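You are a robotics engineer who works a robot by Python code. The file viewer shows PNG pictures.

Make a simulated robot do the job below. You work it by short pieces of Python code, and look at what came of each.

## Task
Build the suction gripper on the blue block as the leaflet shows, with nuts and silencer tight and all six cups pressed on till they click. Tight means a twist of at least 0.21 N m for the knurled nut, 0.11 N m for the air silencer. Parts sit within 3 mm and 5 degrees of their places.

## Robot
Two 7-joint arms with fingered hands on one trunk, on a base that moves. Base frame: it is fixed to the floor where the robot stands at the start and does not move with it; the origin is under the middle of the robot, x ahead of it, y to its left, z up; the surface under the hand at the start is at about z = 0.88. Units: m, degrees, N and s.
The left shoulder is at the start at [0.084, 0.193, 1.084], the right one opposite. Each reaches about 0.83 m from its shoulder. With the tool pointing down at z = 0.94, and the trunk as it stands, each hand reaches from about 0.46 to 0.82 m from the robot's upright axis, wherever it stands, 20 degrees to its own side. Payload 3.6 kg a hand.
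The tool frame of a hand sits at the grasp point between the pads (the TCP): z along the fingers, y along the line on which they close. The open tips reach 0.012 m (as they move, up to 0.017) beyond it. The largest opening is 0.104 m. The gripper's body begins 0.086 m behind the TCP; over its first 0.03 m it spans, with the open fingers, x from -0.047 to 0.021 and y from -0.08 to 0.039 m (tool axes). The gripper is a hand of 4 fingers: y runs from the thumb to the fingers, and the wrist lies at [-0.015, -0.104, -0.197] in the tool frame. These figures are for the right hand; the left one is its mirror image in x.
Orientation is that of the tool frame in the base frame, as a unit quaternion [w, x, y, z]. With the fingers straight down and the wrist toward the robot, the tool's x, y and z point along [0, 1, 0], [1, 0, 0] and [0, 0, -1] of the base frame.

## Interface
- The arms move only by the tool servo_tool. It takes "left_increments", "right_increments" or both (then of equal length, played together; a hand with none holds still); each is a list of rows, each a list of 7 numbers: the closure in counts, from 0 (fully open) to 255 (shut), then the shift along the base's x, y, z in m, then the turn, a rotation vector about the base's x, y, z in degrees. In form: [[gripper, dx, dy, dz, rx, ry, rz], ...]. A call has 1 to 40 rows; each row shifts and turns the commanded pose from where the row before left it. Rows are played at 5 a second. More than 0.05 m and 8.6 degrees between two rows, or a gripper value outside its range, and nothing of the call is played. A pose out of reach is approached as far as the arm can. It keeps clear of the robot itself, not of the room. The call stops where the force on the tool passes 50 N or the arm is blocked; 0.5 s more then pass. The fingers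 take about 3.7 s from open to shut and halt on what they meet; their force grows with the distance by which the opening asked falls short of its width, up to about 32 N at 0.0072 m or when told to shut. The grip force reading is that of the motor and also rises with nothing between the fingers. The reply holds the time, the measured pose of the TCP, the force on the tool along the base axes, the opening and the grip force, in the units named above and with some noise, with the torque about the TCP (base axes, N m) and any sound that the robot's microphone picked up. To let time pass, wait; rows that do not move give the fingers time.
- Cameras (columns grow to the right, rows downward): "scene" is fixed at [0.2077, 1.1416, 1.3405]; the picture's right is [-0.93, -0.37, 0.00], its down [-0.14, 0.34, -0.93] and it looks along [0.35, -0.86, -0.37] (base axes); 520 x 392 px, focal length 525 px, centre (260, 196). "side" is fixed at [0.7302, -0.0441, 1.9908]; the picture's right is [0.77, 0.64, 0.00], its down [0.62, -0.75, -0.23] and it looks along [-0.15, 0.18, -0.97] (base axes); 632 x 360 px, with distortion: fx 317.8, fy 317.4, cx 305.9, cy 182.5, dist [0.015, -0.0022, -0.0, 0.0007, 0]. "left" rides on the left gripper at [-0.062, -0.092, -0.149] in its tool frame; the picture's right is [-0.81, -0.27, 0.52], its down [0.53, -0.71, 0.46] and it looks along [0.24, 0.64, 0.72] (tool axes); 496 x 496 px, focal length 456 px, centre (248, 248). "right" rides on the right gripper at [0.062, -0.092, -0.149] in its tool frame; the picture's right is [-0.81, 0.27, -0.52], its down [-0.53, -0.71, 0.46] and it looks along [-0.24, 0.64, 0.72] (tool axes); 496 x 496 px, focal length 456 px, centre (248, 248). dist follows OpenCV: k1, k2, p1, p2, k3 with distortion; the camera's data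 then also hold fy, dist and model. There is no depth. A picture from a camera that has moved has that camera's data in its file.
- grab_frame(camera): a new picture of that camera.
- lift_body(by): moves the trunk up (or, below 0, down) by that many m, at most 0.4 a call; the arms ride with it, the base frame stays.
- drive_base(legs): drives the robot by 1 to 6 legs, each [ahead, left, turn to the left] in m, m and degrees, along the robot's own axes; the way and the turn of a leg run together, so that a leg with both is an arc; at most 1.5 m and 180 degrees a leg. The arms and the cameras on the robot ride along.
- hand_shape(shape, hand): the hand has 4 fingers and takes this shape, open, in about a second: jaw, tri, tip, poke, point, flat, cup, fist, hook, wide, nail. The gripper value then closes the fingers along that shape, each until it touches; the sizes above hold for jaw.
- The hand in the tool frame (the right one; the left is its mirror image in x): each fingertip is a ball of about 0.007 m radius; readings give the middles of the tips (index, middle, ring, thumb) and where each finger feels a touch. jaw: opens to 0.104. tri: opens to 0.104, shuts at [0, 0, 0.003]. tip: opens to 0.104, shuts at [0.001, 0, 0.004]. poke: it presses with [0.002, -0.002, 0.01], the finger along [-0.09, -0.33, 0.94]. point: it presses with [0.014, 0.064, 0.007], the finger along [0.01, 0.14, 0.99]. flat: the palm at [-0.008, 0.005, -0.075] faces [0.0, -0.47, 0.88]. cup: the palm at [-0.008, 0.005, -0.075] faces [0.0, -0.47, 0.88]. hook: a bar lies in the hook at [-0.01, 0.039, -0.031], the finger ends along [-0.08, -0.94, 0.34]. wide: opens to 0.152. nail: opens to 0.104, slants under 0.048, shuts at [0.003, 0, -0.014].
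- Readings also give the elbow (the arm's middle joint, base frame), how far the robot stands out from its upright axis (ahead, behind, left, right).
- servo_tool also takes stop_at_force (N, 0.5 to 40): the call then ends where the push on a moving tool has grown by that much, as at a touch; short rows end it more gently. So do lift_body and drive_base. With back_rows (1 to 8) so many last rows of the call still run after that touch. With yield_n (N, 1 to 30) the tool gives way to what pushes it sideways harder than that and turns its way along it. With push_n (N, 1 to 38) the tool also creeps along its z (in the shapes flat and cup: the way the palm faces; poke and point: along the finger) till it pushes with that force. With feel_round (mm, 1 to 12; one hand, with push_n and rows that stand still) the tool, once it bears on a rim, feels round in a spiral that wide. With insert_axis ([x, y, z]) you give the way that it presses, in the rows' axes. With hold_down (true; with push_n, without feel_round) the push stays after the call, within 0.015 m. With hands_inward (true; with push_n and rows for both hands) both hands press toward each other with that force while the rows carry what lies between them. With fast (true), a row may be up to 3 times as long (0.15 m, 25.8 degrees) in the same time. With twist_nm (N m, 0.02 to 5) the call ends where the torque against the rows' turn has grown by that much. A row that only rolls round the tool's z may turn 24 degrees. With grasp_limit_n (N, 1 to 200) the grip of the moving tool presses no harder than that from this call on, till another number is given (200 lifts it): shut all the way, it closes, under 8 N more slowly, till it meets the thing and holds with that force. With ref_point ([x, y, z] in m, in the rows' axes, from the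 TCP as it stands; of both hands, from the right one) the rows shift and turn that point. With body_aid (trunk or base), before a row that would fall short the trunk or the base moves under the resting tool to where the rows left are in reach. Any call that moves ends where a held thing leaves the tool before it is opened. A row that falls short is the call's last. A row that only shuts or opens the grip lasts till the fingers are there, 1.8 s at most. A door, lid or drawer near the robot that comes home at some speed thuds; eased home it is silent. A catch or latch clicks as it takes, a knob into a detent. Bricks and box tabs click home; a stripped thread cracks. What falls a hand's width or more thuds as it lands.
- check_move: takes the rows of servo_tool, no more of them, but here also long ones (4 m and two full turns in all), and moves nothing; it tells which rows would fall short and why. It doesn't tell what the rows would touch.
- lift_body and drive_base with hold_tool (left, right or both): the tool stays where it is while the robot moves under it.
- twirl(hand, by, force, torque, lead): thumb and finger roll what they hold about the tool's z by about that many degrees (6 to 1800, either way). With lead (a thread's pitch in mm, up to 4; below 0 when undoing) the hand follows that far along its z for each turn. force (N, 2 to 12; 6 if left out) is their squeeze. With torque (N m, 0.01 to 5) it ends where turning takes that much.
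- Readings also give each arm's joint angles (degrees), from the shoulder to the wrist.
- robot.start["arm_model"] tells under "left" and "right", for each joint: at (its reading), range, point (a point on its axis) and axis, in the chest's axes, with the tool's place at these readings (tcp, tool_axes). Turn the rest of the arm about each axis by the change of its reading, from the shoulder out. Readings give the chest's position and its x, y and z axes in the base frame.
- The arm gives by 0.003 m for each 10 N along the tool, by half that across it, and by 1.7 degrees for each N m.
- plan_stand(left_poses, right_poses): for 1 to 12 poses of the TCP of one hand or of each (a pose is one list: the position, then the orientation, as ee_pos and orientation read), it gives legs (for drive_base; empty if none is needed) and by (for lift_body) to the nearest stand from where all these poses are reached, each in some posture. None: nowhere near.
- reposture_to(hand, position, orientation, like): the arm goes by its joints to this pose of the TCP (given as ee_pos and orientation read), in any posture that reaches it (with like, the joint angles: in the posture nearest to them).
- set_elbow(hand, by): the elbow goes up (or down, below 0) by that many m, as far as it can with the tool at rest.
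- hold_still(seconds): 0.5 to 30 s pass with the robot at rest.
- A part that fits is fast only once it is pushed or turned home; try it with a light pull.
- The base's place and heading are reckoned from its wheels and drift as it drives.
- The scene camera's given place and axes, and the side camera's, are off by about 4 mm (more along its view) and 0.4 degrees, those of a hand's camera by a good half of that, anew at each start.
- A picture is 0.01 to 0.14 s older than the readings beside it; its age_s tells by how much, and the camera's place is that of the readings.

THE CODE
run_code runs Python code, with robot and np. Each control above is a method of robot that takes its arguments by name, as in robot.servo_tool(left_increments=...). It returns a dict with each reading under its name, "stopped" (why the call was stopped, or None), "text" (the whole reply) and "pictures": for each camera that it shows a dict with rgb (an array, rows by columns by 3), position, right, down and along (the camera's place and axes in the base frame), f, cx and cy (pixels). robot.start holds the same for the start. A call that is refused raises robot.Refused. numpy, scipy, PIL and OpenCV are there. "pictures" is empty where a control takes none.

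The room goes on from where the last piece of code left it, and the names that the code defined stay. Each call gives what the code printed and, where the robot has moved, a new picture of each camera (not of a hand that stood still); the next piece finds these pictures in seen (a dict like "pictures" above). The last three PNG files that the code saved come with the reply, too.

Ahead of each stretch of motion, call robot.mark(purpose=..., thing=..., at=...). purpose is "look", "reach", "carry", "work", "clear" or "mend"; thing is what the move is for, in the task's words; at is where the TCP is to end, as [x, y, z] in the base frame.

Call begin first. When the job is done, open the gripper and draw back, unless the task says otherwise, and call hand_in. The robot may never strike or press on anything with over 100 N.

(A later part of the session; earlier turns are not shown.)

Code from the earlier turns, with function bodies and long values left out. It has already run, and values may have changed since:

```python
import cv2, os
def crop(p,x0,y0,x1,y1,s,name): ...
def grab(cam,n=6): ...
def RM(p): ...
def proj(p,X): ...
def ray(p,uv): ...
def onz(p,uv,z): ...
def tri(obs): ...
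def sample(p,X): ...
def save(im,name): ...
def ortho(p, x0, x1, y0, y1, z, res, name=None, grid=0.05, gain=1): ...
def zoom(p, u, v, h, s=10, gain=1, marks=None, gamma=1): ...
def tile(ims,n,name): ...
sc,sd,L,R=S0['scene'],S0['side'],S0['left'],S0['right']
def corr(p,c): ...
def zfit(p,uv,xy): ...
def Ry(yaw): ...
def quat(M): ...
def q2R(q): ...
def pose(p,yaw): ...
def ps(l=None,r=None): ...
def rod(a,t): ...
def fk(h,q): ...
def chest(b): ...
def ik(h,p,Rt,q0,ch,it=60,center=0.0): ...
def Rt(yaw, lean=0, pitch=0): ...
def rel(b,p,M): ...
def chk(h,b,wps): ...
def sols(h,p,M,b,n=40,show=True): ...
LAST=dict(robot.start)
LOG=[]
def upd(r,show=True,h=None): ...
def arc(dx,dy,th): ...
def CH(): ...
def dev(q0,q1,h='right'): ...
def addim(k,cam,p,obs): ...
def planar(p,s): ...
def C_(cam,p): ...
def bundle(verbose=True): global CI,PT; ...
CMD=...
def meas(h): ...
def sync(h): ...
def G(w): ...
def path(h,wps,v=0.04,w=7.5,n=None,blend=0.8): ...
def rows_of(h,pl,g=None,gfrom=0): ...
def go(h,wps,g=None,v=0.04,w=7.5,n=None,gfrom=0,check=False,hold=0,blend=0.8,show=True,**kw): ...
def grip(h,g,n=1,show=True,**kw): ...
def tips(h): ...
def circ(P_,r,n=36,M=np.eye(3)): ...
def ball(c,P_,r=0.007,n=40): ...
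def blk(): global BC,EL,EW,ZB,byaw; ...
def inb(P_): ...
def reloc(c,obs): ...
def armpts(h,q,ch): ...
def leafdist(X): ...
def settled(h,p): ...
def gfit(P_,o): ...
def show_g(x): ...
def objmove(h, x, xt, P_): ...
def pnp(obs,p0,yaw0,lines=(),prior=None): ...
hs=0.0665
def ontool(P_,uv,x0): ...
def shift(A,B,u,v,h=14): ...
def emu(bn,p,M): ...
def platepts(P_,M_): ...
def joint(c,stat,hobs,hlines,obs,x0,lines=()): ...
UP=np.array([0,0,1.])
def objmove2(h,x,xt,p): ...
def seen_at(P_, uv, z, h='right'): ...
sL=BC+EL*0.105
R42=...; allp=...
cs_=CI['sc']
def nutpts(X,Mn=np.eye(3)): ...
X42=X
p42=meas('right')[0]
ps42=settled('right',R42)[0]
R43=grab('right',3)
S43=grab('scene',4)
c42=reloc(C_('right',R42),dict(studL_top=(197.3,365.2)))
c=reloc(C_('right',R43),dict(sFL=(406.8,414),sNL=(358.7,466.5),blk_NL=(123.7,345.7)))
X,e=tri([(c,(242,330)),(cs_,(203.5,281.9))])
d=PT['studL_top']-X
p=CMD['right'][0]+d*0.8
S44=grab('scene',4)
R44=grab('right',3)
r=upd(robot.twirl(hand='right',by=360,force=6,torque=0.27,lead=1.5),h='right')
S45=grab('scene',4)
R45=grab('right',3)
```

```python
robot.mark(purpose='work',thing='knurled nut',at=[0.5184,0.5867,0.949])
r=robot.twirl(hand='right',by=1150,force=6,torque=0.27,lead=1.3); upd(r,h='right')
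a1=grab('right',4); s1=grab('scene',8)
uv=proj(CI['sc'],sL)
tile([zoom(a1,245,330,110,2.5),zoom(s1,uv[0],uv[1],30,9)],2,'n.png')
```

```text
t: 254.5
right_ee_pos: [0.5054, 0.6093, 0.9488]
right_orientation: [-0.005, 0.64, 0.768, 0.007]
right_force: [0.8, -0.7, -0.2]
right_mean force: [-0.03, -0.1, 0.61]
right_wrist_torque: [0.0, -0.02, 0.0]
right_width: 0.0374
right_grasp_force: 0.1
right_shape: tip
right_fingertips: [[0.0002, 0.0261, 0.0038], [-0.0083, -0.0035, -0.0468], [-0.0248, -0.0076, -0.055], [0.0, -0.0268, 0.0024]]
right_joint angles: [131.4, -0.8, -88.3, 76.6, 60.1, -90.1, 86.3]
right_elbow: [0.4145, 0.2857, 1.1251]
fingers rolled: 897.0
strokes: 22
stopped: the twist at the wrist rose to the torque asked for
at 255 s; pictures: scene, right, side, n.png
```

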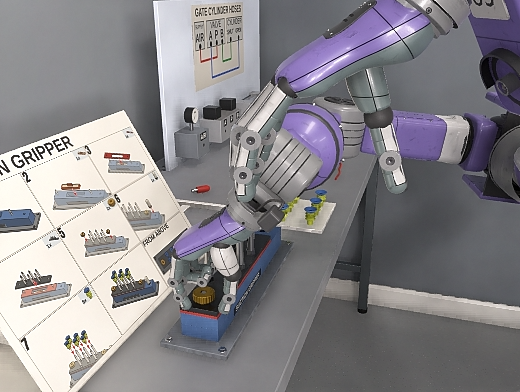

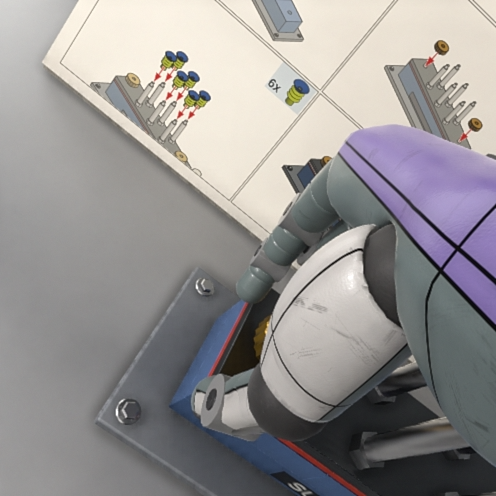

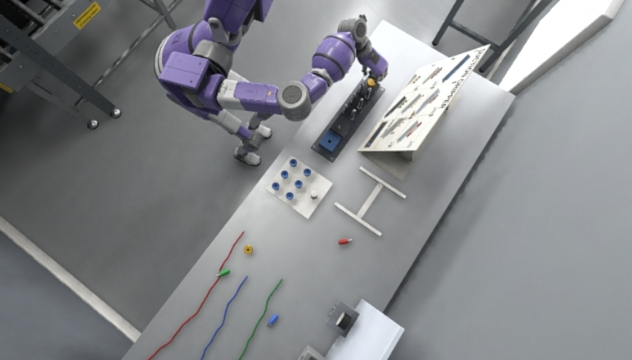

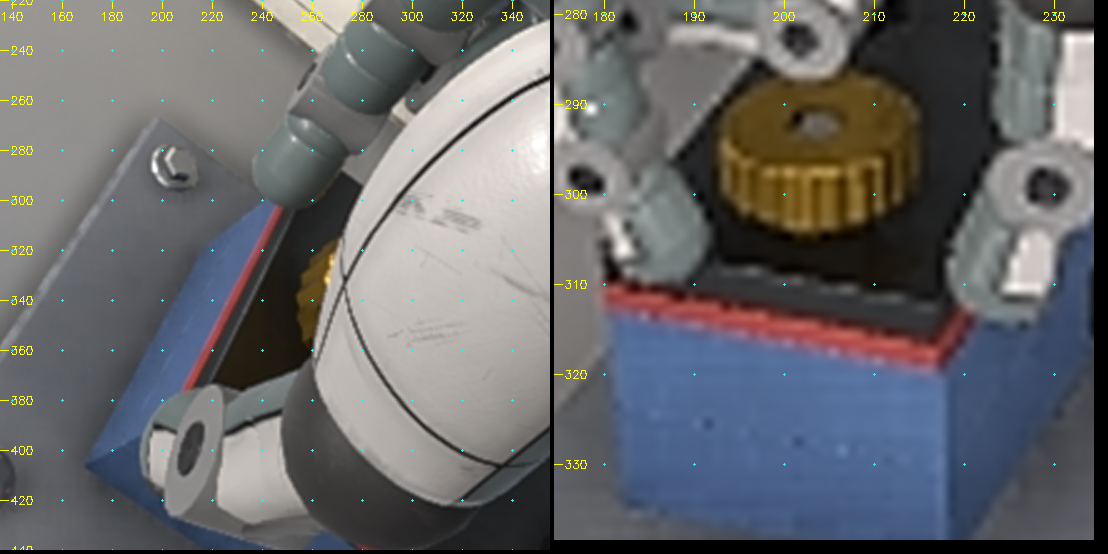

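```python
am=robot.start['arm_model']['right']
print([j['range'] for j in am['joints']] if 'joints' in am else am)
s1=grab('scene',16)
mk=np.concatenate([proj(CI['sc'],np.array([[sL[0]+0.015*np.cos(a),sL[1]+0.015*np.sin(a),z] for a in np.linspace(0,6.28,40)])) for z in (ZB+0.011,ZB+0.025)])
tile([zoom(s1,uv[0],uv[1],18,16,gamma=0.7),zoom(s1,uv[0],uv[1],18,16,marks=np.r_[mk,[uv]],gamma=0.7)],2,'n.png')
print(uv, LAST.keys())
print(LOG[-3][-900:])
```

```text
{'at': [158.95, 23.4, -64.06, 99.85, -86.97, 115.16, -103.21], 'range': [[-66.0, 170.0], [-23.0, 147.0], [-147.0, 147.0], [2.0, 144.0], [-164.0, 164.0], [-115.0, 115.0], [-172.0, 172.0]], 'point': [[0.02, -0.1246, 0.0], [0.02, -0.1926, 0.0], [0.0508, -0.2298, 0.0802], [0.1147, -0.2925, 0.2815], [0.0921, -0.2186, 0.3396], [0.027, -0.046, 0.4055], [0.0789, -0.046, 0.3872]], 'axis': [[0.0, -1.0, 0.0], [0.9333, 0.0, -0.3591], [0.3296, -0.3972, 0.8565], [-0.9017, -0.4015, 0.1608], [-0.3323, 0.8811, 0.3366], [-0.3241, 0.2285, -0.918], [0.943, 0.0002, -0.3328]], 'slides': [False, False, False, False, False, False, False], 'tcp': [0.2231, -0.031, 0.2989], 'tool_axes': [[-0.0002, 1.0, 0.0001], [0.8333, 0.0001, 0.5528], [0.5528, 0.0002, -0.8333]]}
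[204.4035 308.4043] dict_keys(['stopped', 'text', 't', 'left_ee_pos', 'left_orientation', 'left_force', 'left_wrist_torque', 'left_width', 'left_grasp_force', 'left_shape', 'left_fingertips', 'left_joint angles', 'left_elbow', 'right_ee_pos', 'right_orientation', 'right_force', 'right_wrist_torque', 'right_width', 'right_grasp_force', 'right_shape', 'right_fingertips', 'right_joint angles', 'right_elbow', 'trunk travel left (down, up)', 'robot x, y, heading', 'stands out', 'chest position', 'chest axes', 'pictures', 'arm_model', "right joints allow a turn about the tool's z of", 'left_mean force', 'right_mean force', 'right_touch', 'stopped in row 4 (right hand)', 'stopped in row 13 (right hand)', 'stopped in row 15 (right hand)', 'stopped in row 10 (right hand)', 'stopped in row 8 (right hand)', 'stopped in row 11 (right hand)', 'stopped in row 6 (right hand)', 'stopped in row 12 (right hand)', 'fingers rolled', 'strokes'])
0.1]
right_wrist_torque: [-0.01, 0.0, -0.02]
right_width: 0.0277
right_grasp_force: 9.0
right_shape: tip
right_fingertips: [[0.0002, 0.0201, 0.0047], [-0.0083, -0.003, -0.0596], [-0.0247, -0.0036, -0.0661], [0.0009, -0.0196, 0.0019]]
right_touch: [[0.0012, 0.0148, 0.0038], -, -, [0.0003, -0.0145, 0.0014]]
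right_joint angles: [138.0, 12.1, -96.4, 86.7, 71.3, -65.9, 61.3]
right_elbow: [0.4356, 0.2141, 1.1538]
right joints allow a turn about the tool's z of: [80.0, -90.0]
trunk travel left (down, up): [-0.31, 0.226]
robot x, y, heading: [-0.0109, 0.2986, 19.9]
stands out: [0.639, 0.282, 0.524, 0.292]
chest position: [0.0556, 0.3226, 1.0922]
chest axes: [[0.783, 0.2818, -0.5545], [-0.3386, 0.9409, 0.0001], [0.5218, 0.1877, 0.8322]]
stopped in row 12 (right hand): the force on the tool changed by as much as was asked; the commanded pose now lies on the row's line, as far along as the tool got
at 255 s; pictures: n.png
```

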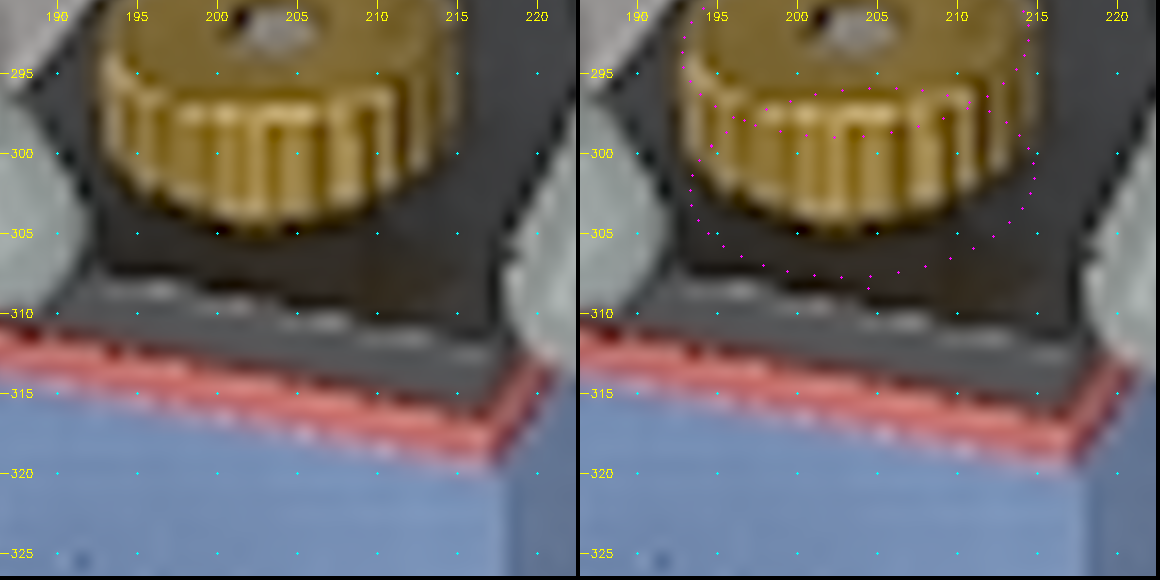

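```python
print(PT['studL_top'],sL,[k for k in PT])
T=PT['studL_top']; uv=proj(CI['sc'],T); print(uv)
mk=np.r_[proj(CI['sc'],circ(T,0.004,16)),proj(CI['sc'],circ(T,0.015,40)),proj(CI['sc'],circ(T-[0,0,0.014],0.015,40))]
tile([zoom(s1,uv[0],uv[1]+5,18,16,gamma=0.5),zoom(s1,uv[0],uv[1]+5,18,16,marks=mk,gamma=0.7),zoom(sc,uv[0],uv[1]+5,18,16,marks=mk,gamma=0.7)],3,'n.png')
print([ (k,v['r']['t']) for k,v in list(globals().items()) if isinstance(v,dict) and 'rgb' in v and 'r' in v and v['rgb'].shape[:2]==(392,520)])
```

```text
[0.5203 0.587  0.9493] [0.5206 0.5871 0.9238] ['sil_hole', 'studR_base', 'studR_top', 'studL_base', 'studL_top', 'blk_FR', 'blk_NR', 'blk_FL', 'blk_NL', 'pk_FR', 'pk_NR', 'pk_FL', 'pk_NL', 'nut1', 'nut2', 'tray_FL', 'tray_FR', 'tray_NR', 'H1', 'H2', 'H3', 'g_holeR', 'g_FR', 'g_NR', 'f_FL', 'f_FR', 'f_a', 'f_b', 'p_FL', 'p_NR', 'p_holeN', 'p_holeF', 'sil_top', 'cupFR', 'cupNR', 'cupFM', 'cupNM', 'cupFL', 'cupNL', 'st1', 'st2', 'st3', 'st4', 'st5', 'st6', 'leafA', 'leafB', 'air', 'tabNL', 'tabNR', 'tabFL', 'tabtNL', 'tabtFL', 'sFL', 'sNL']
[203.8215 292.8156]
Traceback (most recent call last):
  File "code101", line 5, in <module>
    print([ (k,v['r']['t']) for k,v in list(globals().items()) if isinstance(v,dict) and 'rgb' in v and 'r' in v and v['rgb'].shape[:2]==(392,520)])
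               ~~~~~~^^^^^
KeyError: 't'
at 255 s; pictures: n.png
```

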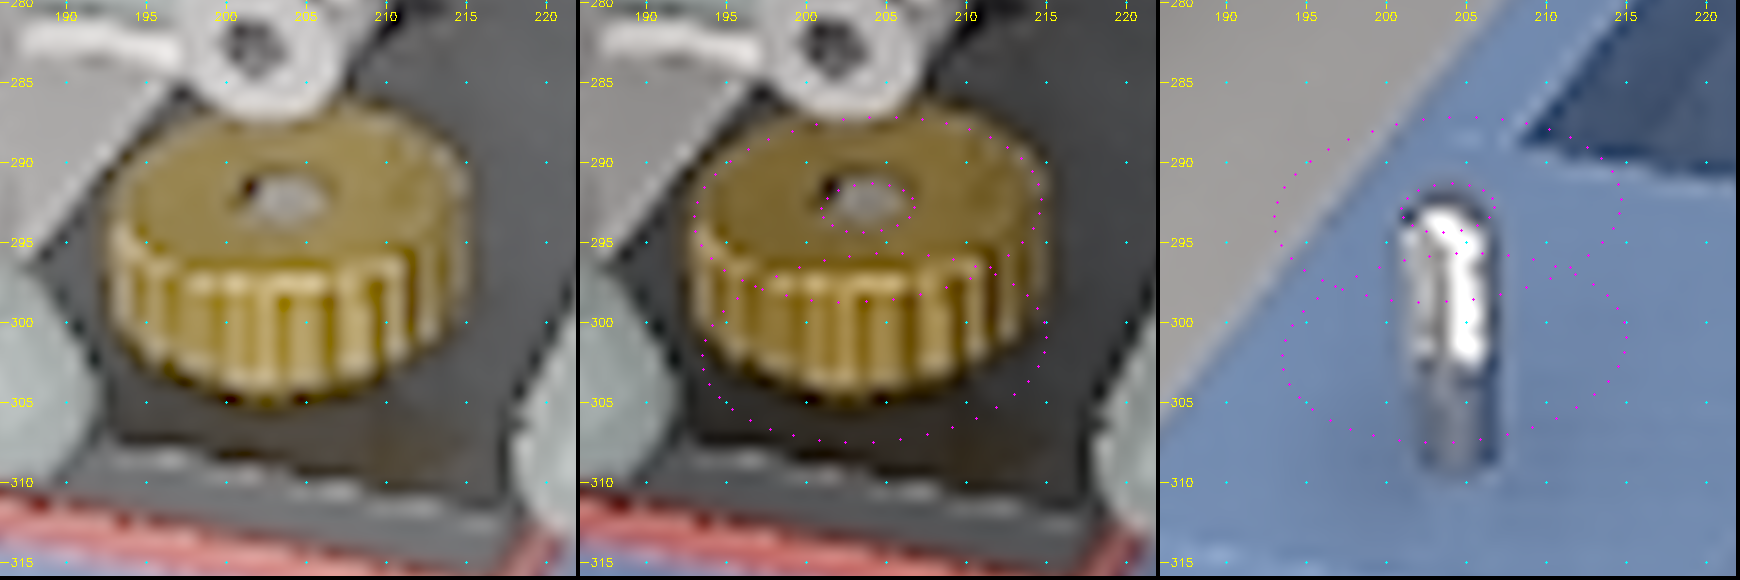

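```python
A,B=PT['blk_FL'],PT['blk_NL']; print(inb(A),inb(B))
mk=np.concatenate([proj(CI['sc'],np.linspace(A,B,15)+[0,0,dz]) for dz in (0,0.004,0.012)])
tile([zoom(s1,203,305,26,14,gamma=0.6),zoom(s1,203,305,26,14,marks=mk,gamma=0.6)],2,'n.png')
print(settled('right',a1))
for L in LOG[-2:]: print(L[:200],'...',L[-300:])
print({k:v for k,v in r.items() if k not in('pictures','text') and not k.startswith('left')})
```

```text
[124.3  27.5   0. ] [124.3 -27.8   0. ]
(array([0.5072, 0.6099, 0.9479]), array([[-0.1803,  0.9836,  0.0002],
       [ 0.9834,  0.1803,  0.0182],
       [ 0.0179,  0.0035, -0.9998]]))
t: 187.1
left_ee_pos: [0.3115, 0.7592, 1.2004]
left_orientation: [0.0, 0.575, 0.818, -0.001]
left_force: [-0.6, 0.0, 0.4]
left_wrist_torque: [-0.03, -0.01, 0.02]
left_width: 0.1038
left_grasp_force: 0 ... .1538]
trunk travel left (down, up): [-0.31, 0.226]
robot x, y, heading: [-0.0109, 0.2986, 19.9]
stands out: [0.639, 0.282, 0.524, 0.291]
chest position: [0.0557, 0.3227, 1.0922]
chest axes: [[0.783, 0.2817, -0.5546], [-0.3386, 0.9409, 0.0], [0.5219, 0.1878, 0.8321]]
fingers rolled: 359.0
strokes: 9
t: 254.5
left_ee_pos: [0.3115, 0.7592, 1.2004]
left_orientation: [0.0, 0.575, 0.818, -0.001]
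left_force: [-0.6, 0.5, -1.2]
left_mean force: [-0.1, 0.13, 0.02]
left_wrist_torque: [-0.02, -0.03, 0.04]
l ...  y, heading: [-0.0109, 0.2986, 19.9]
stands out: [0.64, 0.282, 0.524, 0.26]
chest position: [0.0555, 0.3218, 1.094]
chest axes: [[0.7833, 0.2818, -0.5541], [-0.3386, 0.9409, 0.0], [0.5214, 0.1876, 0.8324]]
fingers rolled: 897.0
strokes: 22
stopped: the twist at the wrist rose to the torque asked for
{'stopped': 'the twist at the wrist rose to the torque asked for', 't': 254.5, 'right_ee_pos': [0.5054, 0.6093, 0.9488], 'right_orientation': [-0.005, 0.64, 0.768, 0.007], 'right_force': [0.8, -0.7, -0.2], 'right_mean force': [-0.03, -0.1, 0.61], 'right_wrist_torque': [0.0, -0.02, 0.0], 'right_width': 0.0374, 'right_grasp_force': 0.1, 'right_shape': 'tip', 'right_fingertips': [[0.0002, 0.0261, 0.0038], [-0.0083, -0.0035, -0.0468], [-0.0248, -0.0076, -0.055], [0.0, -0.0268, 0.0024]], 'right_joint angles': [131.4, -0.8, -88.3, 76.6, 60.1, -90.1, 86.3], 'right_elbow': [0.4145, 0.2857, 1.1251], 'trunk travel left (down, up)': [-0.312, 0.224], 'robot x, y, heading': [-0.0109, 0.2986, 19.9], 'stands out': [0.64, 0.282, 0.524, 0.26], 'chest position': [0.0555, 0.3218, 1.094], 'chest axes': [[0.7833, 0.2818, -0.5541], [-0.3386, 0.9409, 0.0], [0.5214, 0.1876, 0.8324]], 'fingers rolled': 897.0, 'strokes': 22}
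at 255 s; pictures: n.png
```

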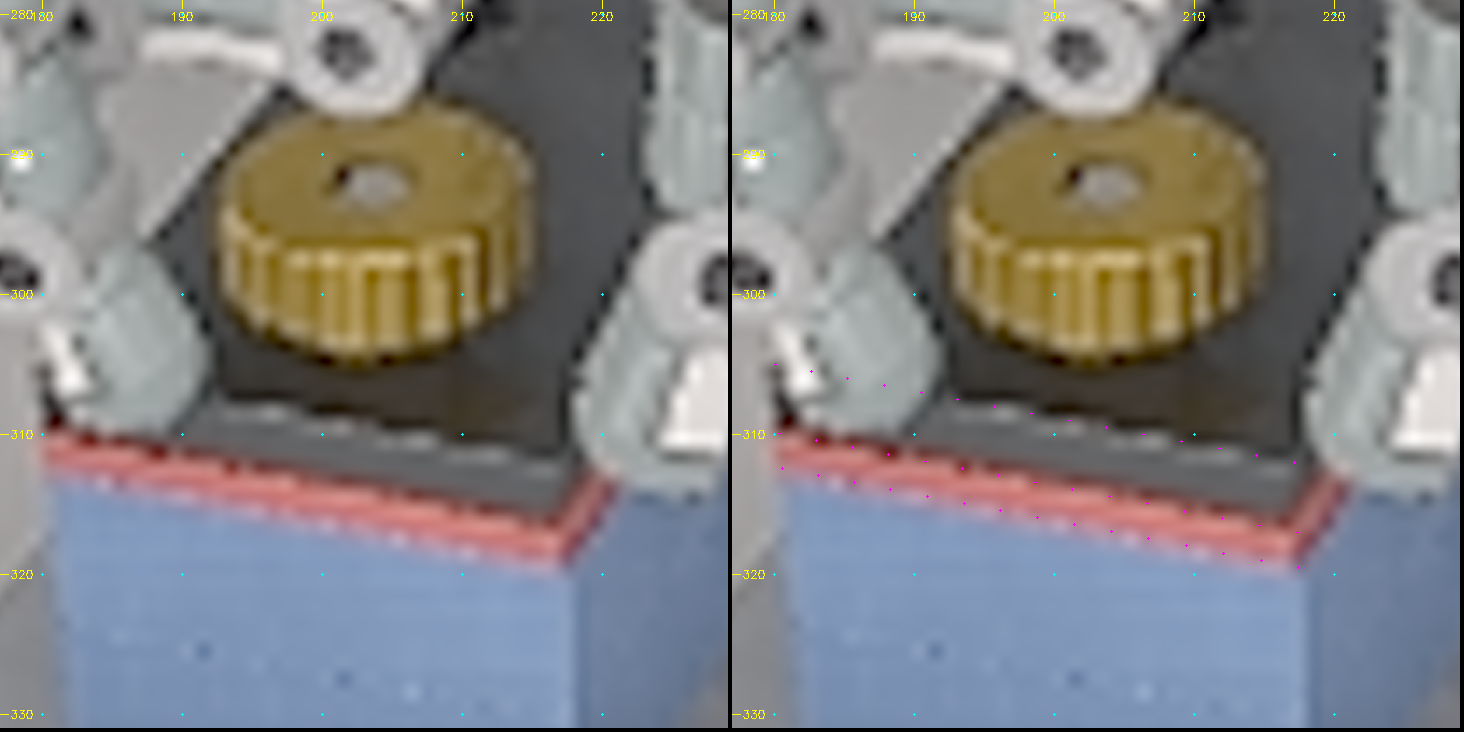

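```python
sync('right'); CMD['right'][0]=np.array([0.5068,0.6098,0.9483]); CMD['right'][2]=G(0.0374)
tg=[0.5188,0.5868,0.9508]
robot.mark(purpose='mend',thing='knurled nut',at=tg)
go('right',[(tg,Rt(45,0,-1.5))],g=G(0.042),v=0.005,w=6,check=True,stop_at_force=6)
a2=grab('right',4); s2=grab('scene',8)
print(settled('right',a2)[0])
tile([zoom(a2,245,330,60,5),zoom(s2,203,295,30,10)],2,'n.png')
```

```text
t: 256.5
right_ee_pos: [0.5188, 0.5865, 0.9489]
right_orientation: [0.003, 0.382, 0.924, 0.013]
right_force: [0.1, -0.6, 0.4]
right_wrist_torque: [-0.01, 0.0, 0.03]
right_width: 0.0408
right_grasp_force: 0.1
right_shape: tip
right_fingertips: [[0.0003, 0.0282, 0.0044], [-0.0083, -0.0035, -0.0468], [-0.0248, -0.0076, -0.055], [-0.0002, -0.0297, 0.0035]]
right_joint angles: [129.2, 13.4, -85.9, 86.8, 65.5, -70.4, 52.4]
right_elbow: [0.4383, 0.2114, 1.1159]
right joints allow a turn about the tool's z of: [90.0, -90.0]
stopped: None | err mm [ 0.  -0.3 -1.9] deg [0.18 0.17 0.08]
[0.5186 0.5863 0.9486]
at 257 s; pictures: scene, right, side, n.png
```

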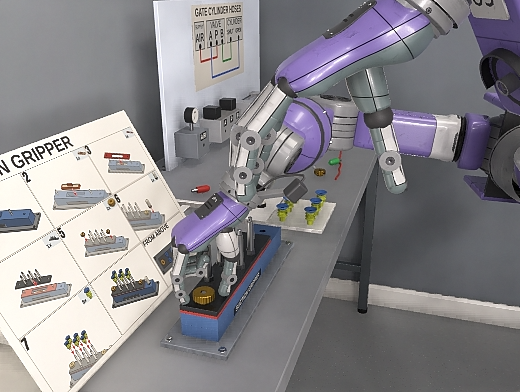

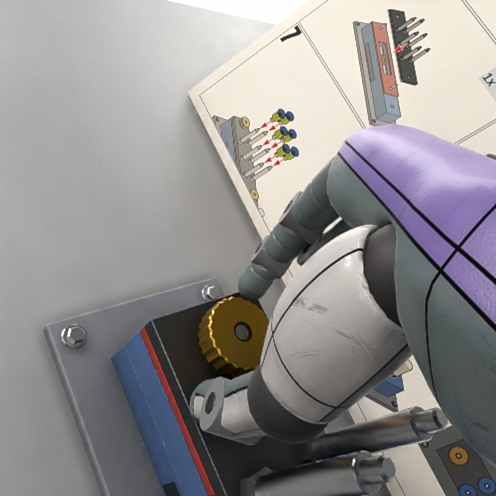

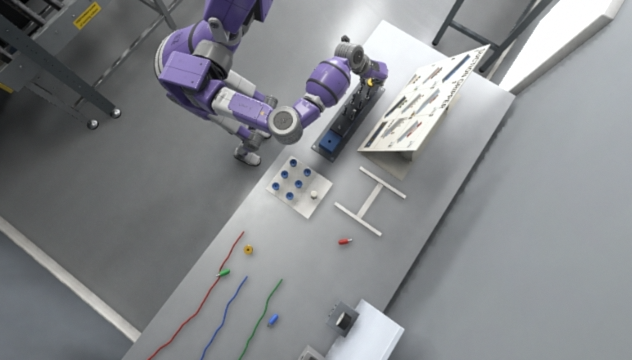

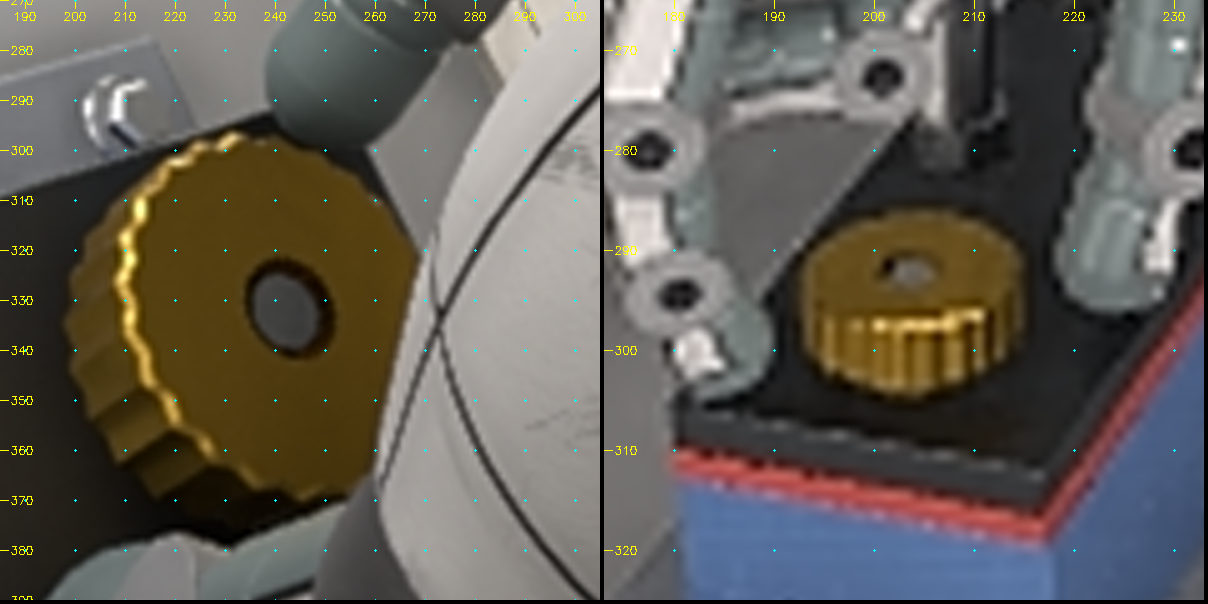

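```python
robot.mark(purpose='work',thing='knurled nut',at=[0.5188,0.5868,0.949])
r=grip('right',G(0.016),n=6,grasp_limit_n=26)
```

```text
t: 258.3
right_ee_pos: [0.5192, 0.5861, 0.9485]
right_orientation: [0.004, 0.383, 0.923, 0.014]
right_force: [-0.2, -1.8, 0.1]
right_mean force: [0.19, -0.44, 0.13]
right_wrist_torque: [0.0, 0.03, 0.03]
right_width: 0.0235
right_grasp_force: 26.3
right_shape: tip
right_fingertips: [[0.0014, 0.0178, 0.0041], [-0.0086, -0.0026, -0.0587], [-0.0248, -0.0054, -0.065], [-0.0003, -0.0193, 0.0031]]
right_touch: [[0.0009, 0.0144, 0.0034], -, -, [-0.0002, -0.0146, 0.003]]
right_joint angles: [129.1, 13.4, -85.9, 86.8, 65.4, -70.4, 52.5]
right_elbow: [0.4404, 0.2111, 1.113]
right joints allow a turn about the tool's z of: [90.0, -90.0]
at 258 s; pictures: scene, right, side
```

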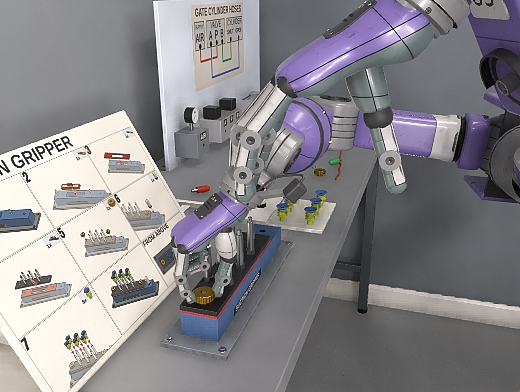

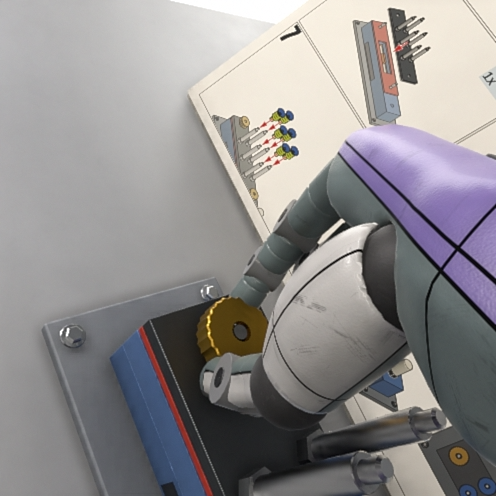

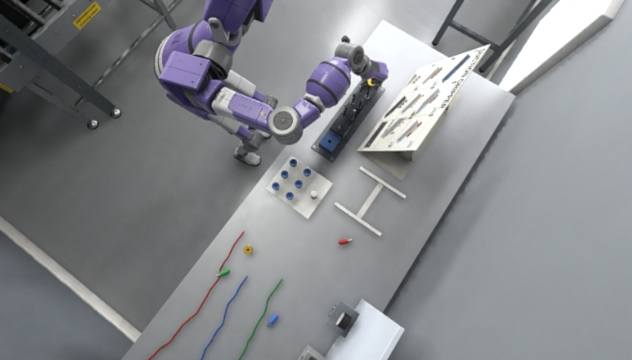

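```python
def yaw_of(M): return np.degrees(np.arctan2(-M[0,0],M[1,0]))
a3=grab('right',4)
r=go('right',[(CMD['right'][0],Rt(20,0,-1.5))],n=16,check=True,twist_nm=0.3)
print(yaw_of(meas('right')[1]))
a4=grab('right',4); s4=grab('scene',8)
tile([zoom(a3,245,330,60,4),zoom(a4,245,330,60,4),zoom(s2,203,295,24,10),zoom(s4,203,295,24,10)],2,'n.png')
```

```text
t: 263.1
right_ee_pos: [0.5228, 0.5886, 0.9578]
right_orientation: [0.004, 0.544, 0.839, 0.021]
right_force: [1.2, 0.4, 1.0]
right_wrist_torque: [0.02, -0.03, 0.02]
right_width: 0.0164
right_grasp_force: 0.0
right_shape: tip
right_fingertips: [[0.0, 0.016, 0.0046], [-0.0083, -0.0039, -0.0467], [-0.024, -0.0071, -0.0554], [-0.0059, -0.0345, 0.0036]]
right_touch: [[0.001, 0.0111, 0.006], -, -, -]
right_joint angles: [130.9, 8.1, -86.7, 84.8, 59.4, -82.6, 74.2]
right_elbow: [0.4329, 0.2388, 1.1224]
right joints allow a turn about the tool's z of: [60.0, -110.0]
stopped in row 13 (right hand): the held thing left the tool; the commanded pose is now the measured one
stopped: stopped in row 13 (right hand): the held thing left the tool; the commanded pose is now the measured one | err mm [4.  1.8 7. ] deg [ 1.15 -0.37  4.09]
24.1002804683178
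at 263 s; pictures: scene, right, side, n.png
```

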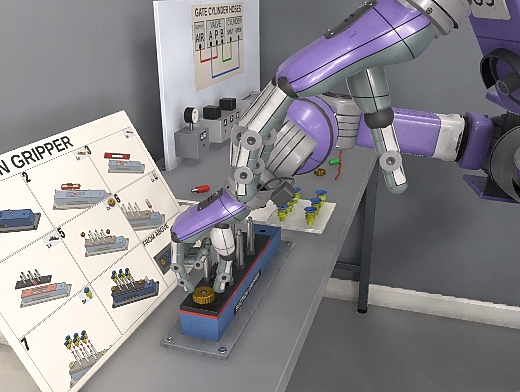

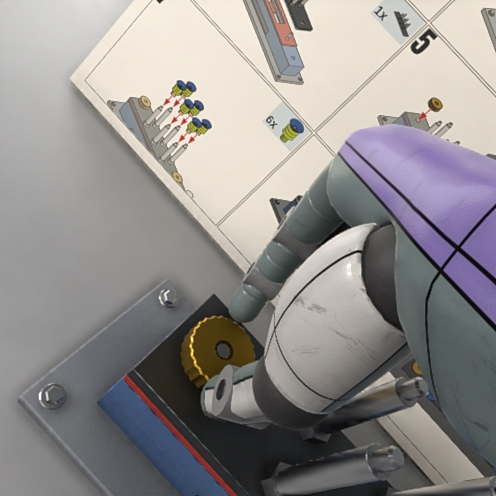

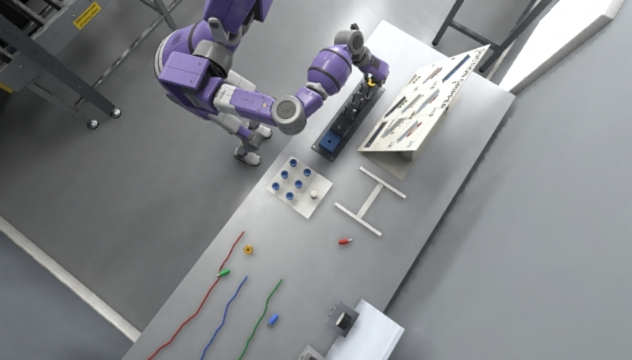

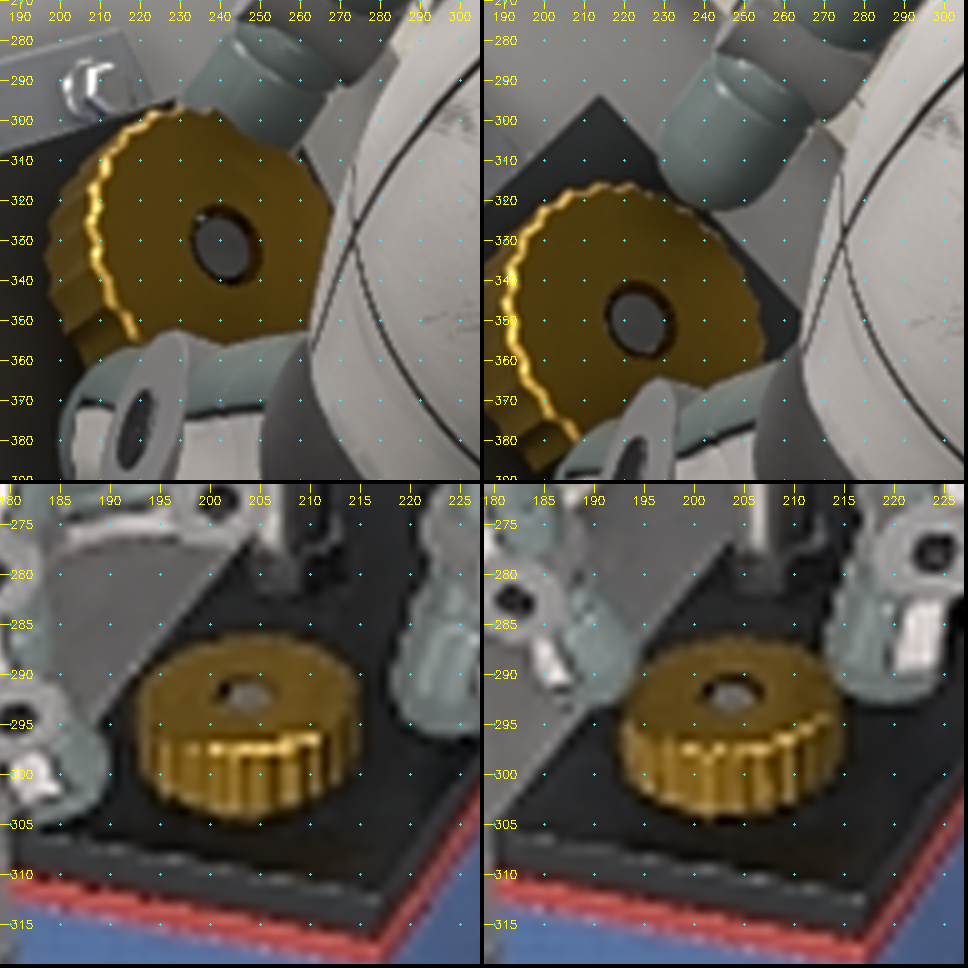

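```python
sync('right'); p_=settled('right',a4)[0]; print(p_,CMD['right'][0]); CMD['right'][0]=(p_+CMD['right'][0])/2
tg=np.array([0.5191,0.5864,0.9497])
robot.mark(purpose='mend',thing='knurled nut',at=list(tg))
go('right',[(tg+[0.001,0.0005,0.008],Rt(38,0,-1.5)),(tg,Rt(45,0,-1.5))],g=G(0.042),v=0.003,w=4,check=True,stop_at_force=6)
a5=grab('right',4); s5=grab('scene',8)
print(settled('right',a5)[0])
tile([zoom(a2,245,330,60,5),zoom(a5,245,330,60,5),zoom(s2,203,295,30,10),zoom(s5,203,295,30,10)],2,'n.png')
```

```text
[0.524  0.587  0.9559] [0.5228 0.5886 0.9578]
t: 265.3
right_ee_pos: [0.5174, 0.5865, 0.9502]
right_orientation: [0.007, 0.383, 0.924, 0.01]
right_force: [-0.3, -0.6, 0.0]
right_wrist_torque: [0.02, 0.01, -0.01]
right_width: 0.0437
right_grasp_force: 0.1
right_shape: tip
right_fingertips: [[-0.0001, 0.0288, 0.0044], [-0.0083, -0.0039, -0.0467], [-0.024, -0.0071, -0.0554], [-0.0006, -0.0283, 0.0031]]
right_joint angles: [128.0, 13.0, -84.2, 86.8, 64.2, -72.2, 51.9]
right_elbow: [0.4414, 0.2115, 1.1102]
right joints allow a turn about the tool's z of: [90.0, -90.0]
stopped: None | err mm [-1.7  0.1  0.5] deg [-0.31 -0.12 -0.03]
[0.519  0.5863 0.9498]
at 265 s; pictures: scene, right, side, n.png
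```

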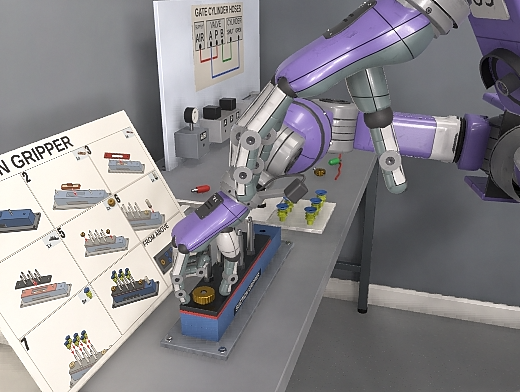

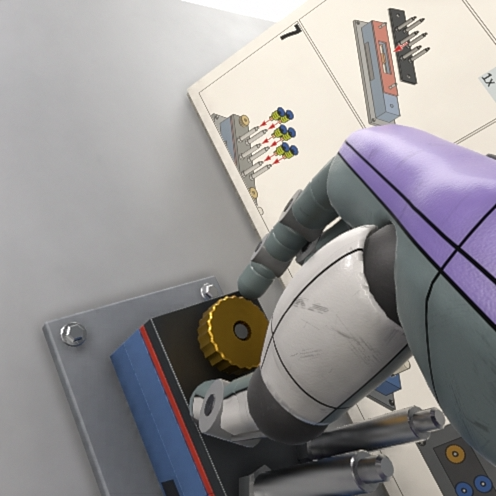

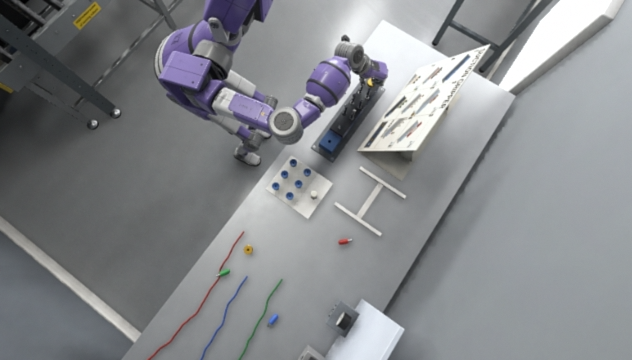

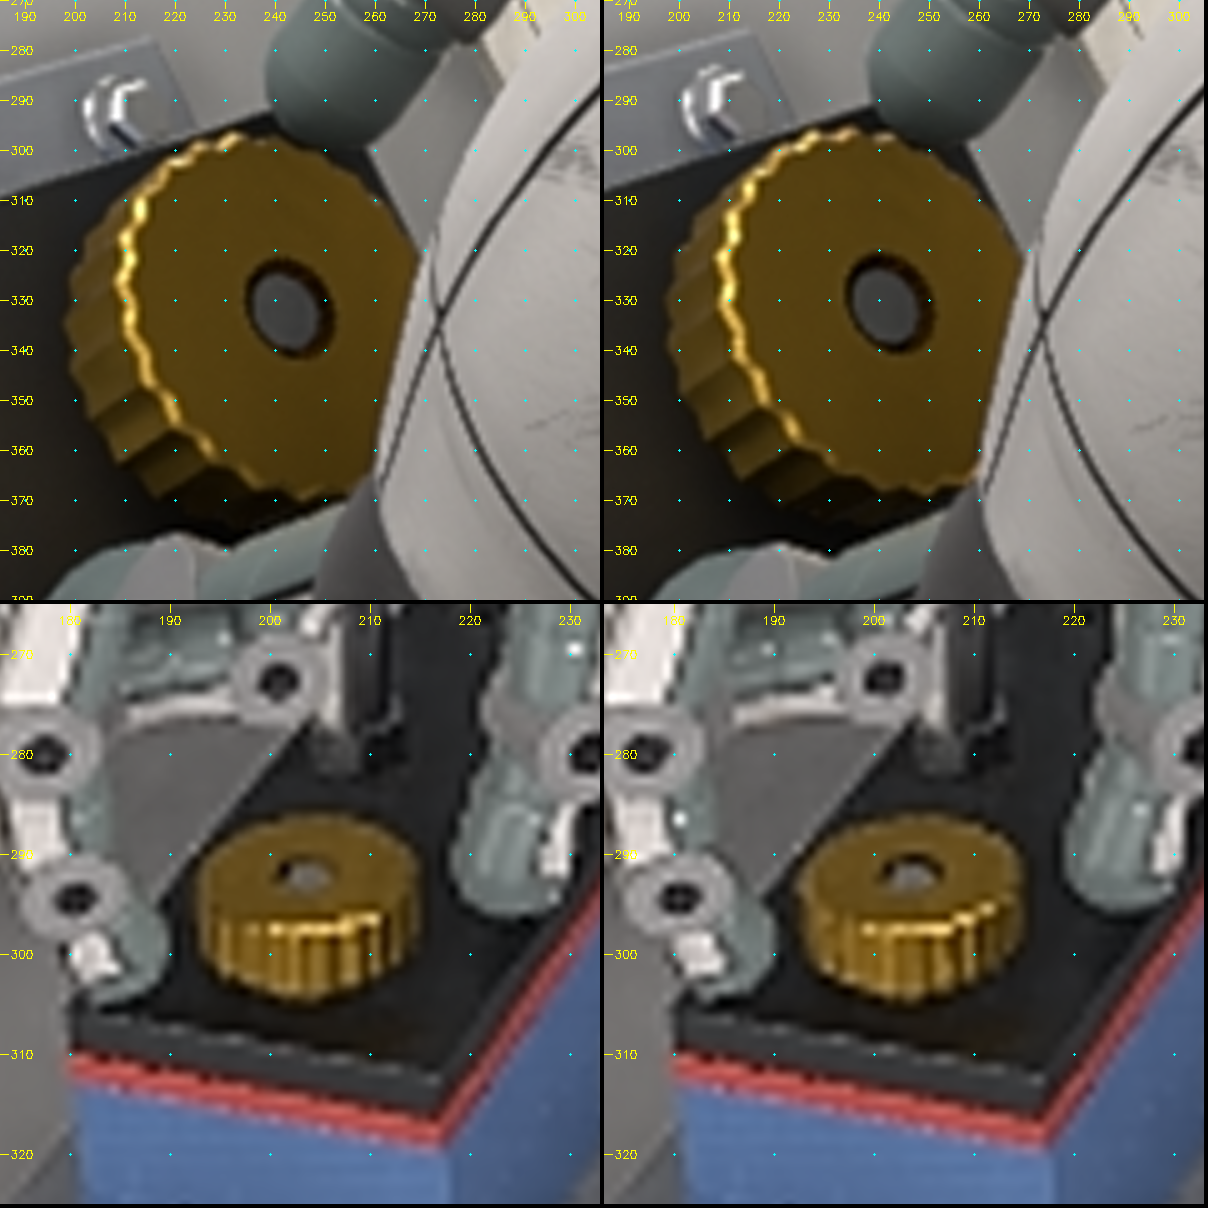

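```python
def brief(h='right'):
    p,M=meas(h); ft=np.array(LAST[h+'_fingertips'])
    print('t',LAST['t'],'yaw %.1f'%yaw_of(M),'p',p,'Ftool',np.round(M.T@np.array(LAST[h+'_force']),1),'T',LAST[h+'_wrist_torque'],'w',LAST[h+'_width'],'g',LAST[h+'_grasp_force'],'idx',np.round(ft[0]*1000,1),'th',np.round(ft[3]*1000,1),LAST['stopped'])
robot.mark(purpose='work',thing='knurled nut',at=list(tg))
r=grip('right',G(0.016),n=6,grasp_limit_n=26,show=False); brief(); print(LAST['right_touch'])
ims=[grab('right',2)]
for y in (41,38,35,32):
    r=go('right',[(CMD['right'][0],Rt(y,0,-1.5))],n=2,show=False); brief(); ims.append(grab('right',2))
    ft=np.array(LAST['right_fingertips'])
    if r['stopped'] or LAST['right_wrist_torque'][2]>0.255 or max(abs(ft[0,0]),abs(ft[3,0]))>0.0045 or np.linalg.norm(LAST['right_force'])>8: break
print(LAST['right_touch'])
tile([zoom(a,245,330,60,4) for a in ims],3,'n.png')
```

```text
t 267.3 yaw 44.8 p [0.5178 0.5864 0.9499] Ftool [-0.8  0.2 -0.9] T [-0.04, -0.04, -0.04] w 0.0233 g 25.6 idx [ 1.6 19.2  3.9] th [  0.1 -18.1   2.2] None
[[0.0016, 0.0159, 0.0039], None, None, [0.0005, -0.0141, 0.0013]]
t 268.2 yaw 41.1 p [0.5175 0.5867 0.9499] Ftool [-1.3  2.4 -0.7] T [0.01, -0.02, 0.03] w 0.0232 g 25.1 idx [ 1.8 18.7  4.4] th [ -1.2 -17.6   1.6] None
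t 269.5 yaw 38.3 p [0.5174 0.5866 0.9501] Ftool [-1.4  3.4  0.6] T [0.04, -0.05, 0.09] w 0.0228 g 25.8 idx [ 1.8 18.7  4.4] th [ -1.2 -17.6   1.6] None
t 270.2 yaw 35.5 p [0.5175 0.5864 0.9502] Ftool [-1.   2.2  0.5] T [0.02, -0.02, 0.18] w 0.0231 g 26.2 idx [ 1.8 18.7  4.4] th [ -1.2 -17.6   1.6] None
t 270.8 yaw 32.6 p [0.5174 0.5869 0.9502] Ftool [0.1 0.8 0.1] T [0.0, 0.01, 0.25] w 0.0228 g 25.9 idx [ 1.8 18.7  4.4] th [ -2.  -18.4   1.7] None
[[0.0005, 0.0147, 0.0038], None, None, [-0.0011, -0.0138, 0.0018]]
at 271 s; pictures: scene, right, side, n.png
```

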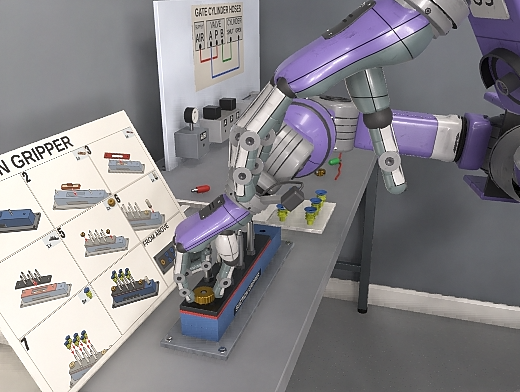

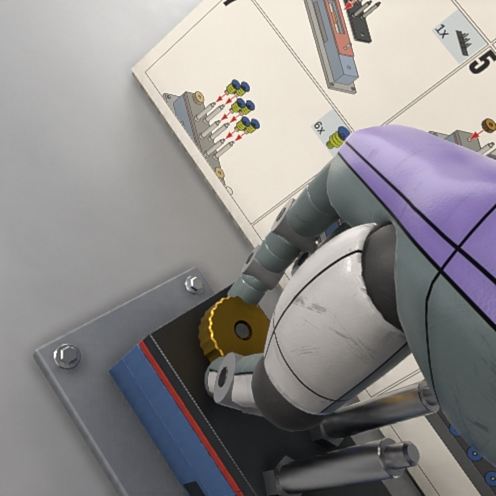

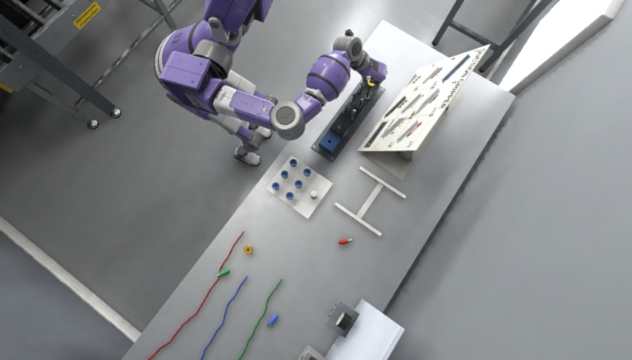

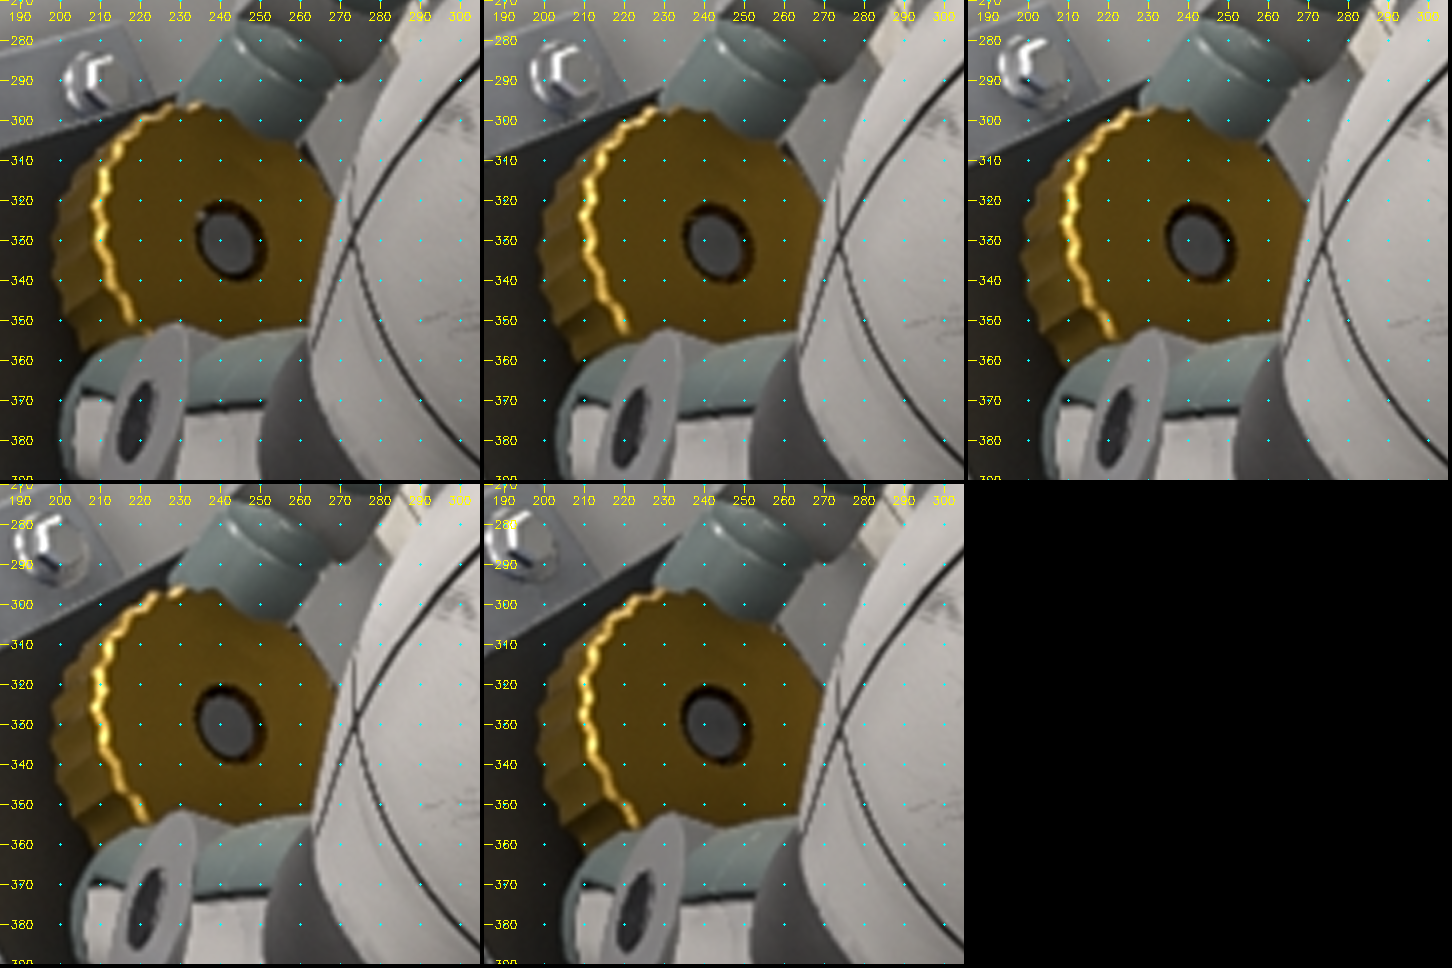

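```python
for k in range(2):
    r=robot.hold_still(seconds=0.5); upd(r,False); brief()
r=go('right',[(CMD['right'][0],Rt(31,0,-1.5))],n=2,show=False); brief()
for k in range(2):
    r=robot.hold_still(seconds=0.5); upd(r,False); brief()
ims.append(grab('right',2))
def knurl(a,z=0.9505,c0=None):
    c=C_('right',a); g=a['rgb'].astype(np.float32)
    # centre: grey stud top
    ys,xs=np.mgrid[305:365,215:262]; px=g[305:365,215:262]
    from scipy import ndimage as ni
    m=(abs(px[...,0]-px[...,2])<14)&(px[...,2]>42)&(px[...,2]<100)
    lab,n=ni.label(m); best=None
    for i in range(1,n+1):
        k=lab==i
        if 100<k.sum()<260 and np.ptp(xs[k])<20 and np.ptp(ys[k])<20: best=(xs[k].mean()+.5,ys[k].mean()+.5)
    C=onz(c,best,z); an=np.radians(np.arange(0,360,0.5)); rr=np.arange(0.012,0.018,0.0001)
    X=C+rr[:,None,None]*np.stack([np.cos(an),np.sin(an),0*an],-1)[None]
    U=proj(c,X).astype(np.float32)-0.5
    return np.clip(cv2.remap(g,U[...,0],U[...,1],cv2.INTER_CUBIC),0,255).astype(np.uint8),best,C
out=[]
for a in [a2,a3,a4,a5]+ims:
    k,b,C=knurl(a); print(np.round(b,1),C); k=cv2.resize(k[:,160:440],None,fx=5,fy=1)
    for x in range(0,1400,100): k[:6,x]=(0,255,255)
    out.append(k)
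tile(out,1,'n.png')
```

```text
t 271.3 yaw 32.8 p [0.5177 0.5861 0.9503] Ftool [ 1.4  2.2 -0.2] T [-0.02, 0.04, 0.33] w 0.0218 g 25.5 idx [ 0.4 19.2  4.6] th [  0.2 -19.6   2. ] None
t 271.8 yaw 32.8 p [0.5178 0.586  0.9503] Ftool [ 1.6  1.8 -1. ] T [0.01, 0.03, 0.33] w 0.0218 g 26.4 idx [ 0.4 19.2  4.6] th [  0.2 -19.6   2. ] None
t 272.4 yaw 31.8 p [0.5178 0.5859 0.9503] Ftool [0.6 2.7 0.5] T [-0.02, 0.05, 0.32] w 0.022 g 26.2 idx [ 0.4 19.2  4.6] th [  0.2 -19.6   2. ] None
t 272.9 yaw 31.6 p [0.5178 0.5859 0.9503] Ftool [1.  2.8 0.5] T [0.0, 0.02, 0.28] w 0.0217 g 26.3 idx [ 0.4 19.2  4.6] th [  0.2 -19.6   2. ] None
t 273.4 yaw 31.6 p [0.5178 0.5859 0.9503] Ftool [0.7 3.4 1.2] T [0.0, -0.01, 0.3] w 0.0217 g 25.4 idx [ 0.4 19.2  4.6] th [  0.2 -19.6   2. ] None
[241.9 332.1] [0.5176 0.5871 0.9505]
[240.5 331.8] [0.517  0.5869 0.9505]
[223.6 350.7] [0.5161 0.5871 0.9505]
[241.1 331.1] [0.5187 0.5878 0.9505]
[242. 331.] [0.5194 0.5876 0.9505]
[242.8 331.3] [0.5178 0.5873 0.9505]
[242.4 331.2] [0.519  0.5861 0.9505]
[241.7 330.6] [0.5193 0.5871 0.9505]
[242.3 330.9] [0.5194 0.5873 0.9505]
[242.1 331.7] [0.5187 0.5878 0.9505]
at 273 s; pictures: scene, side, n.png
```

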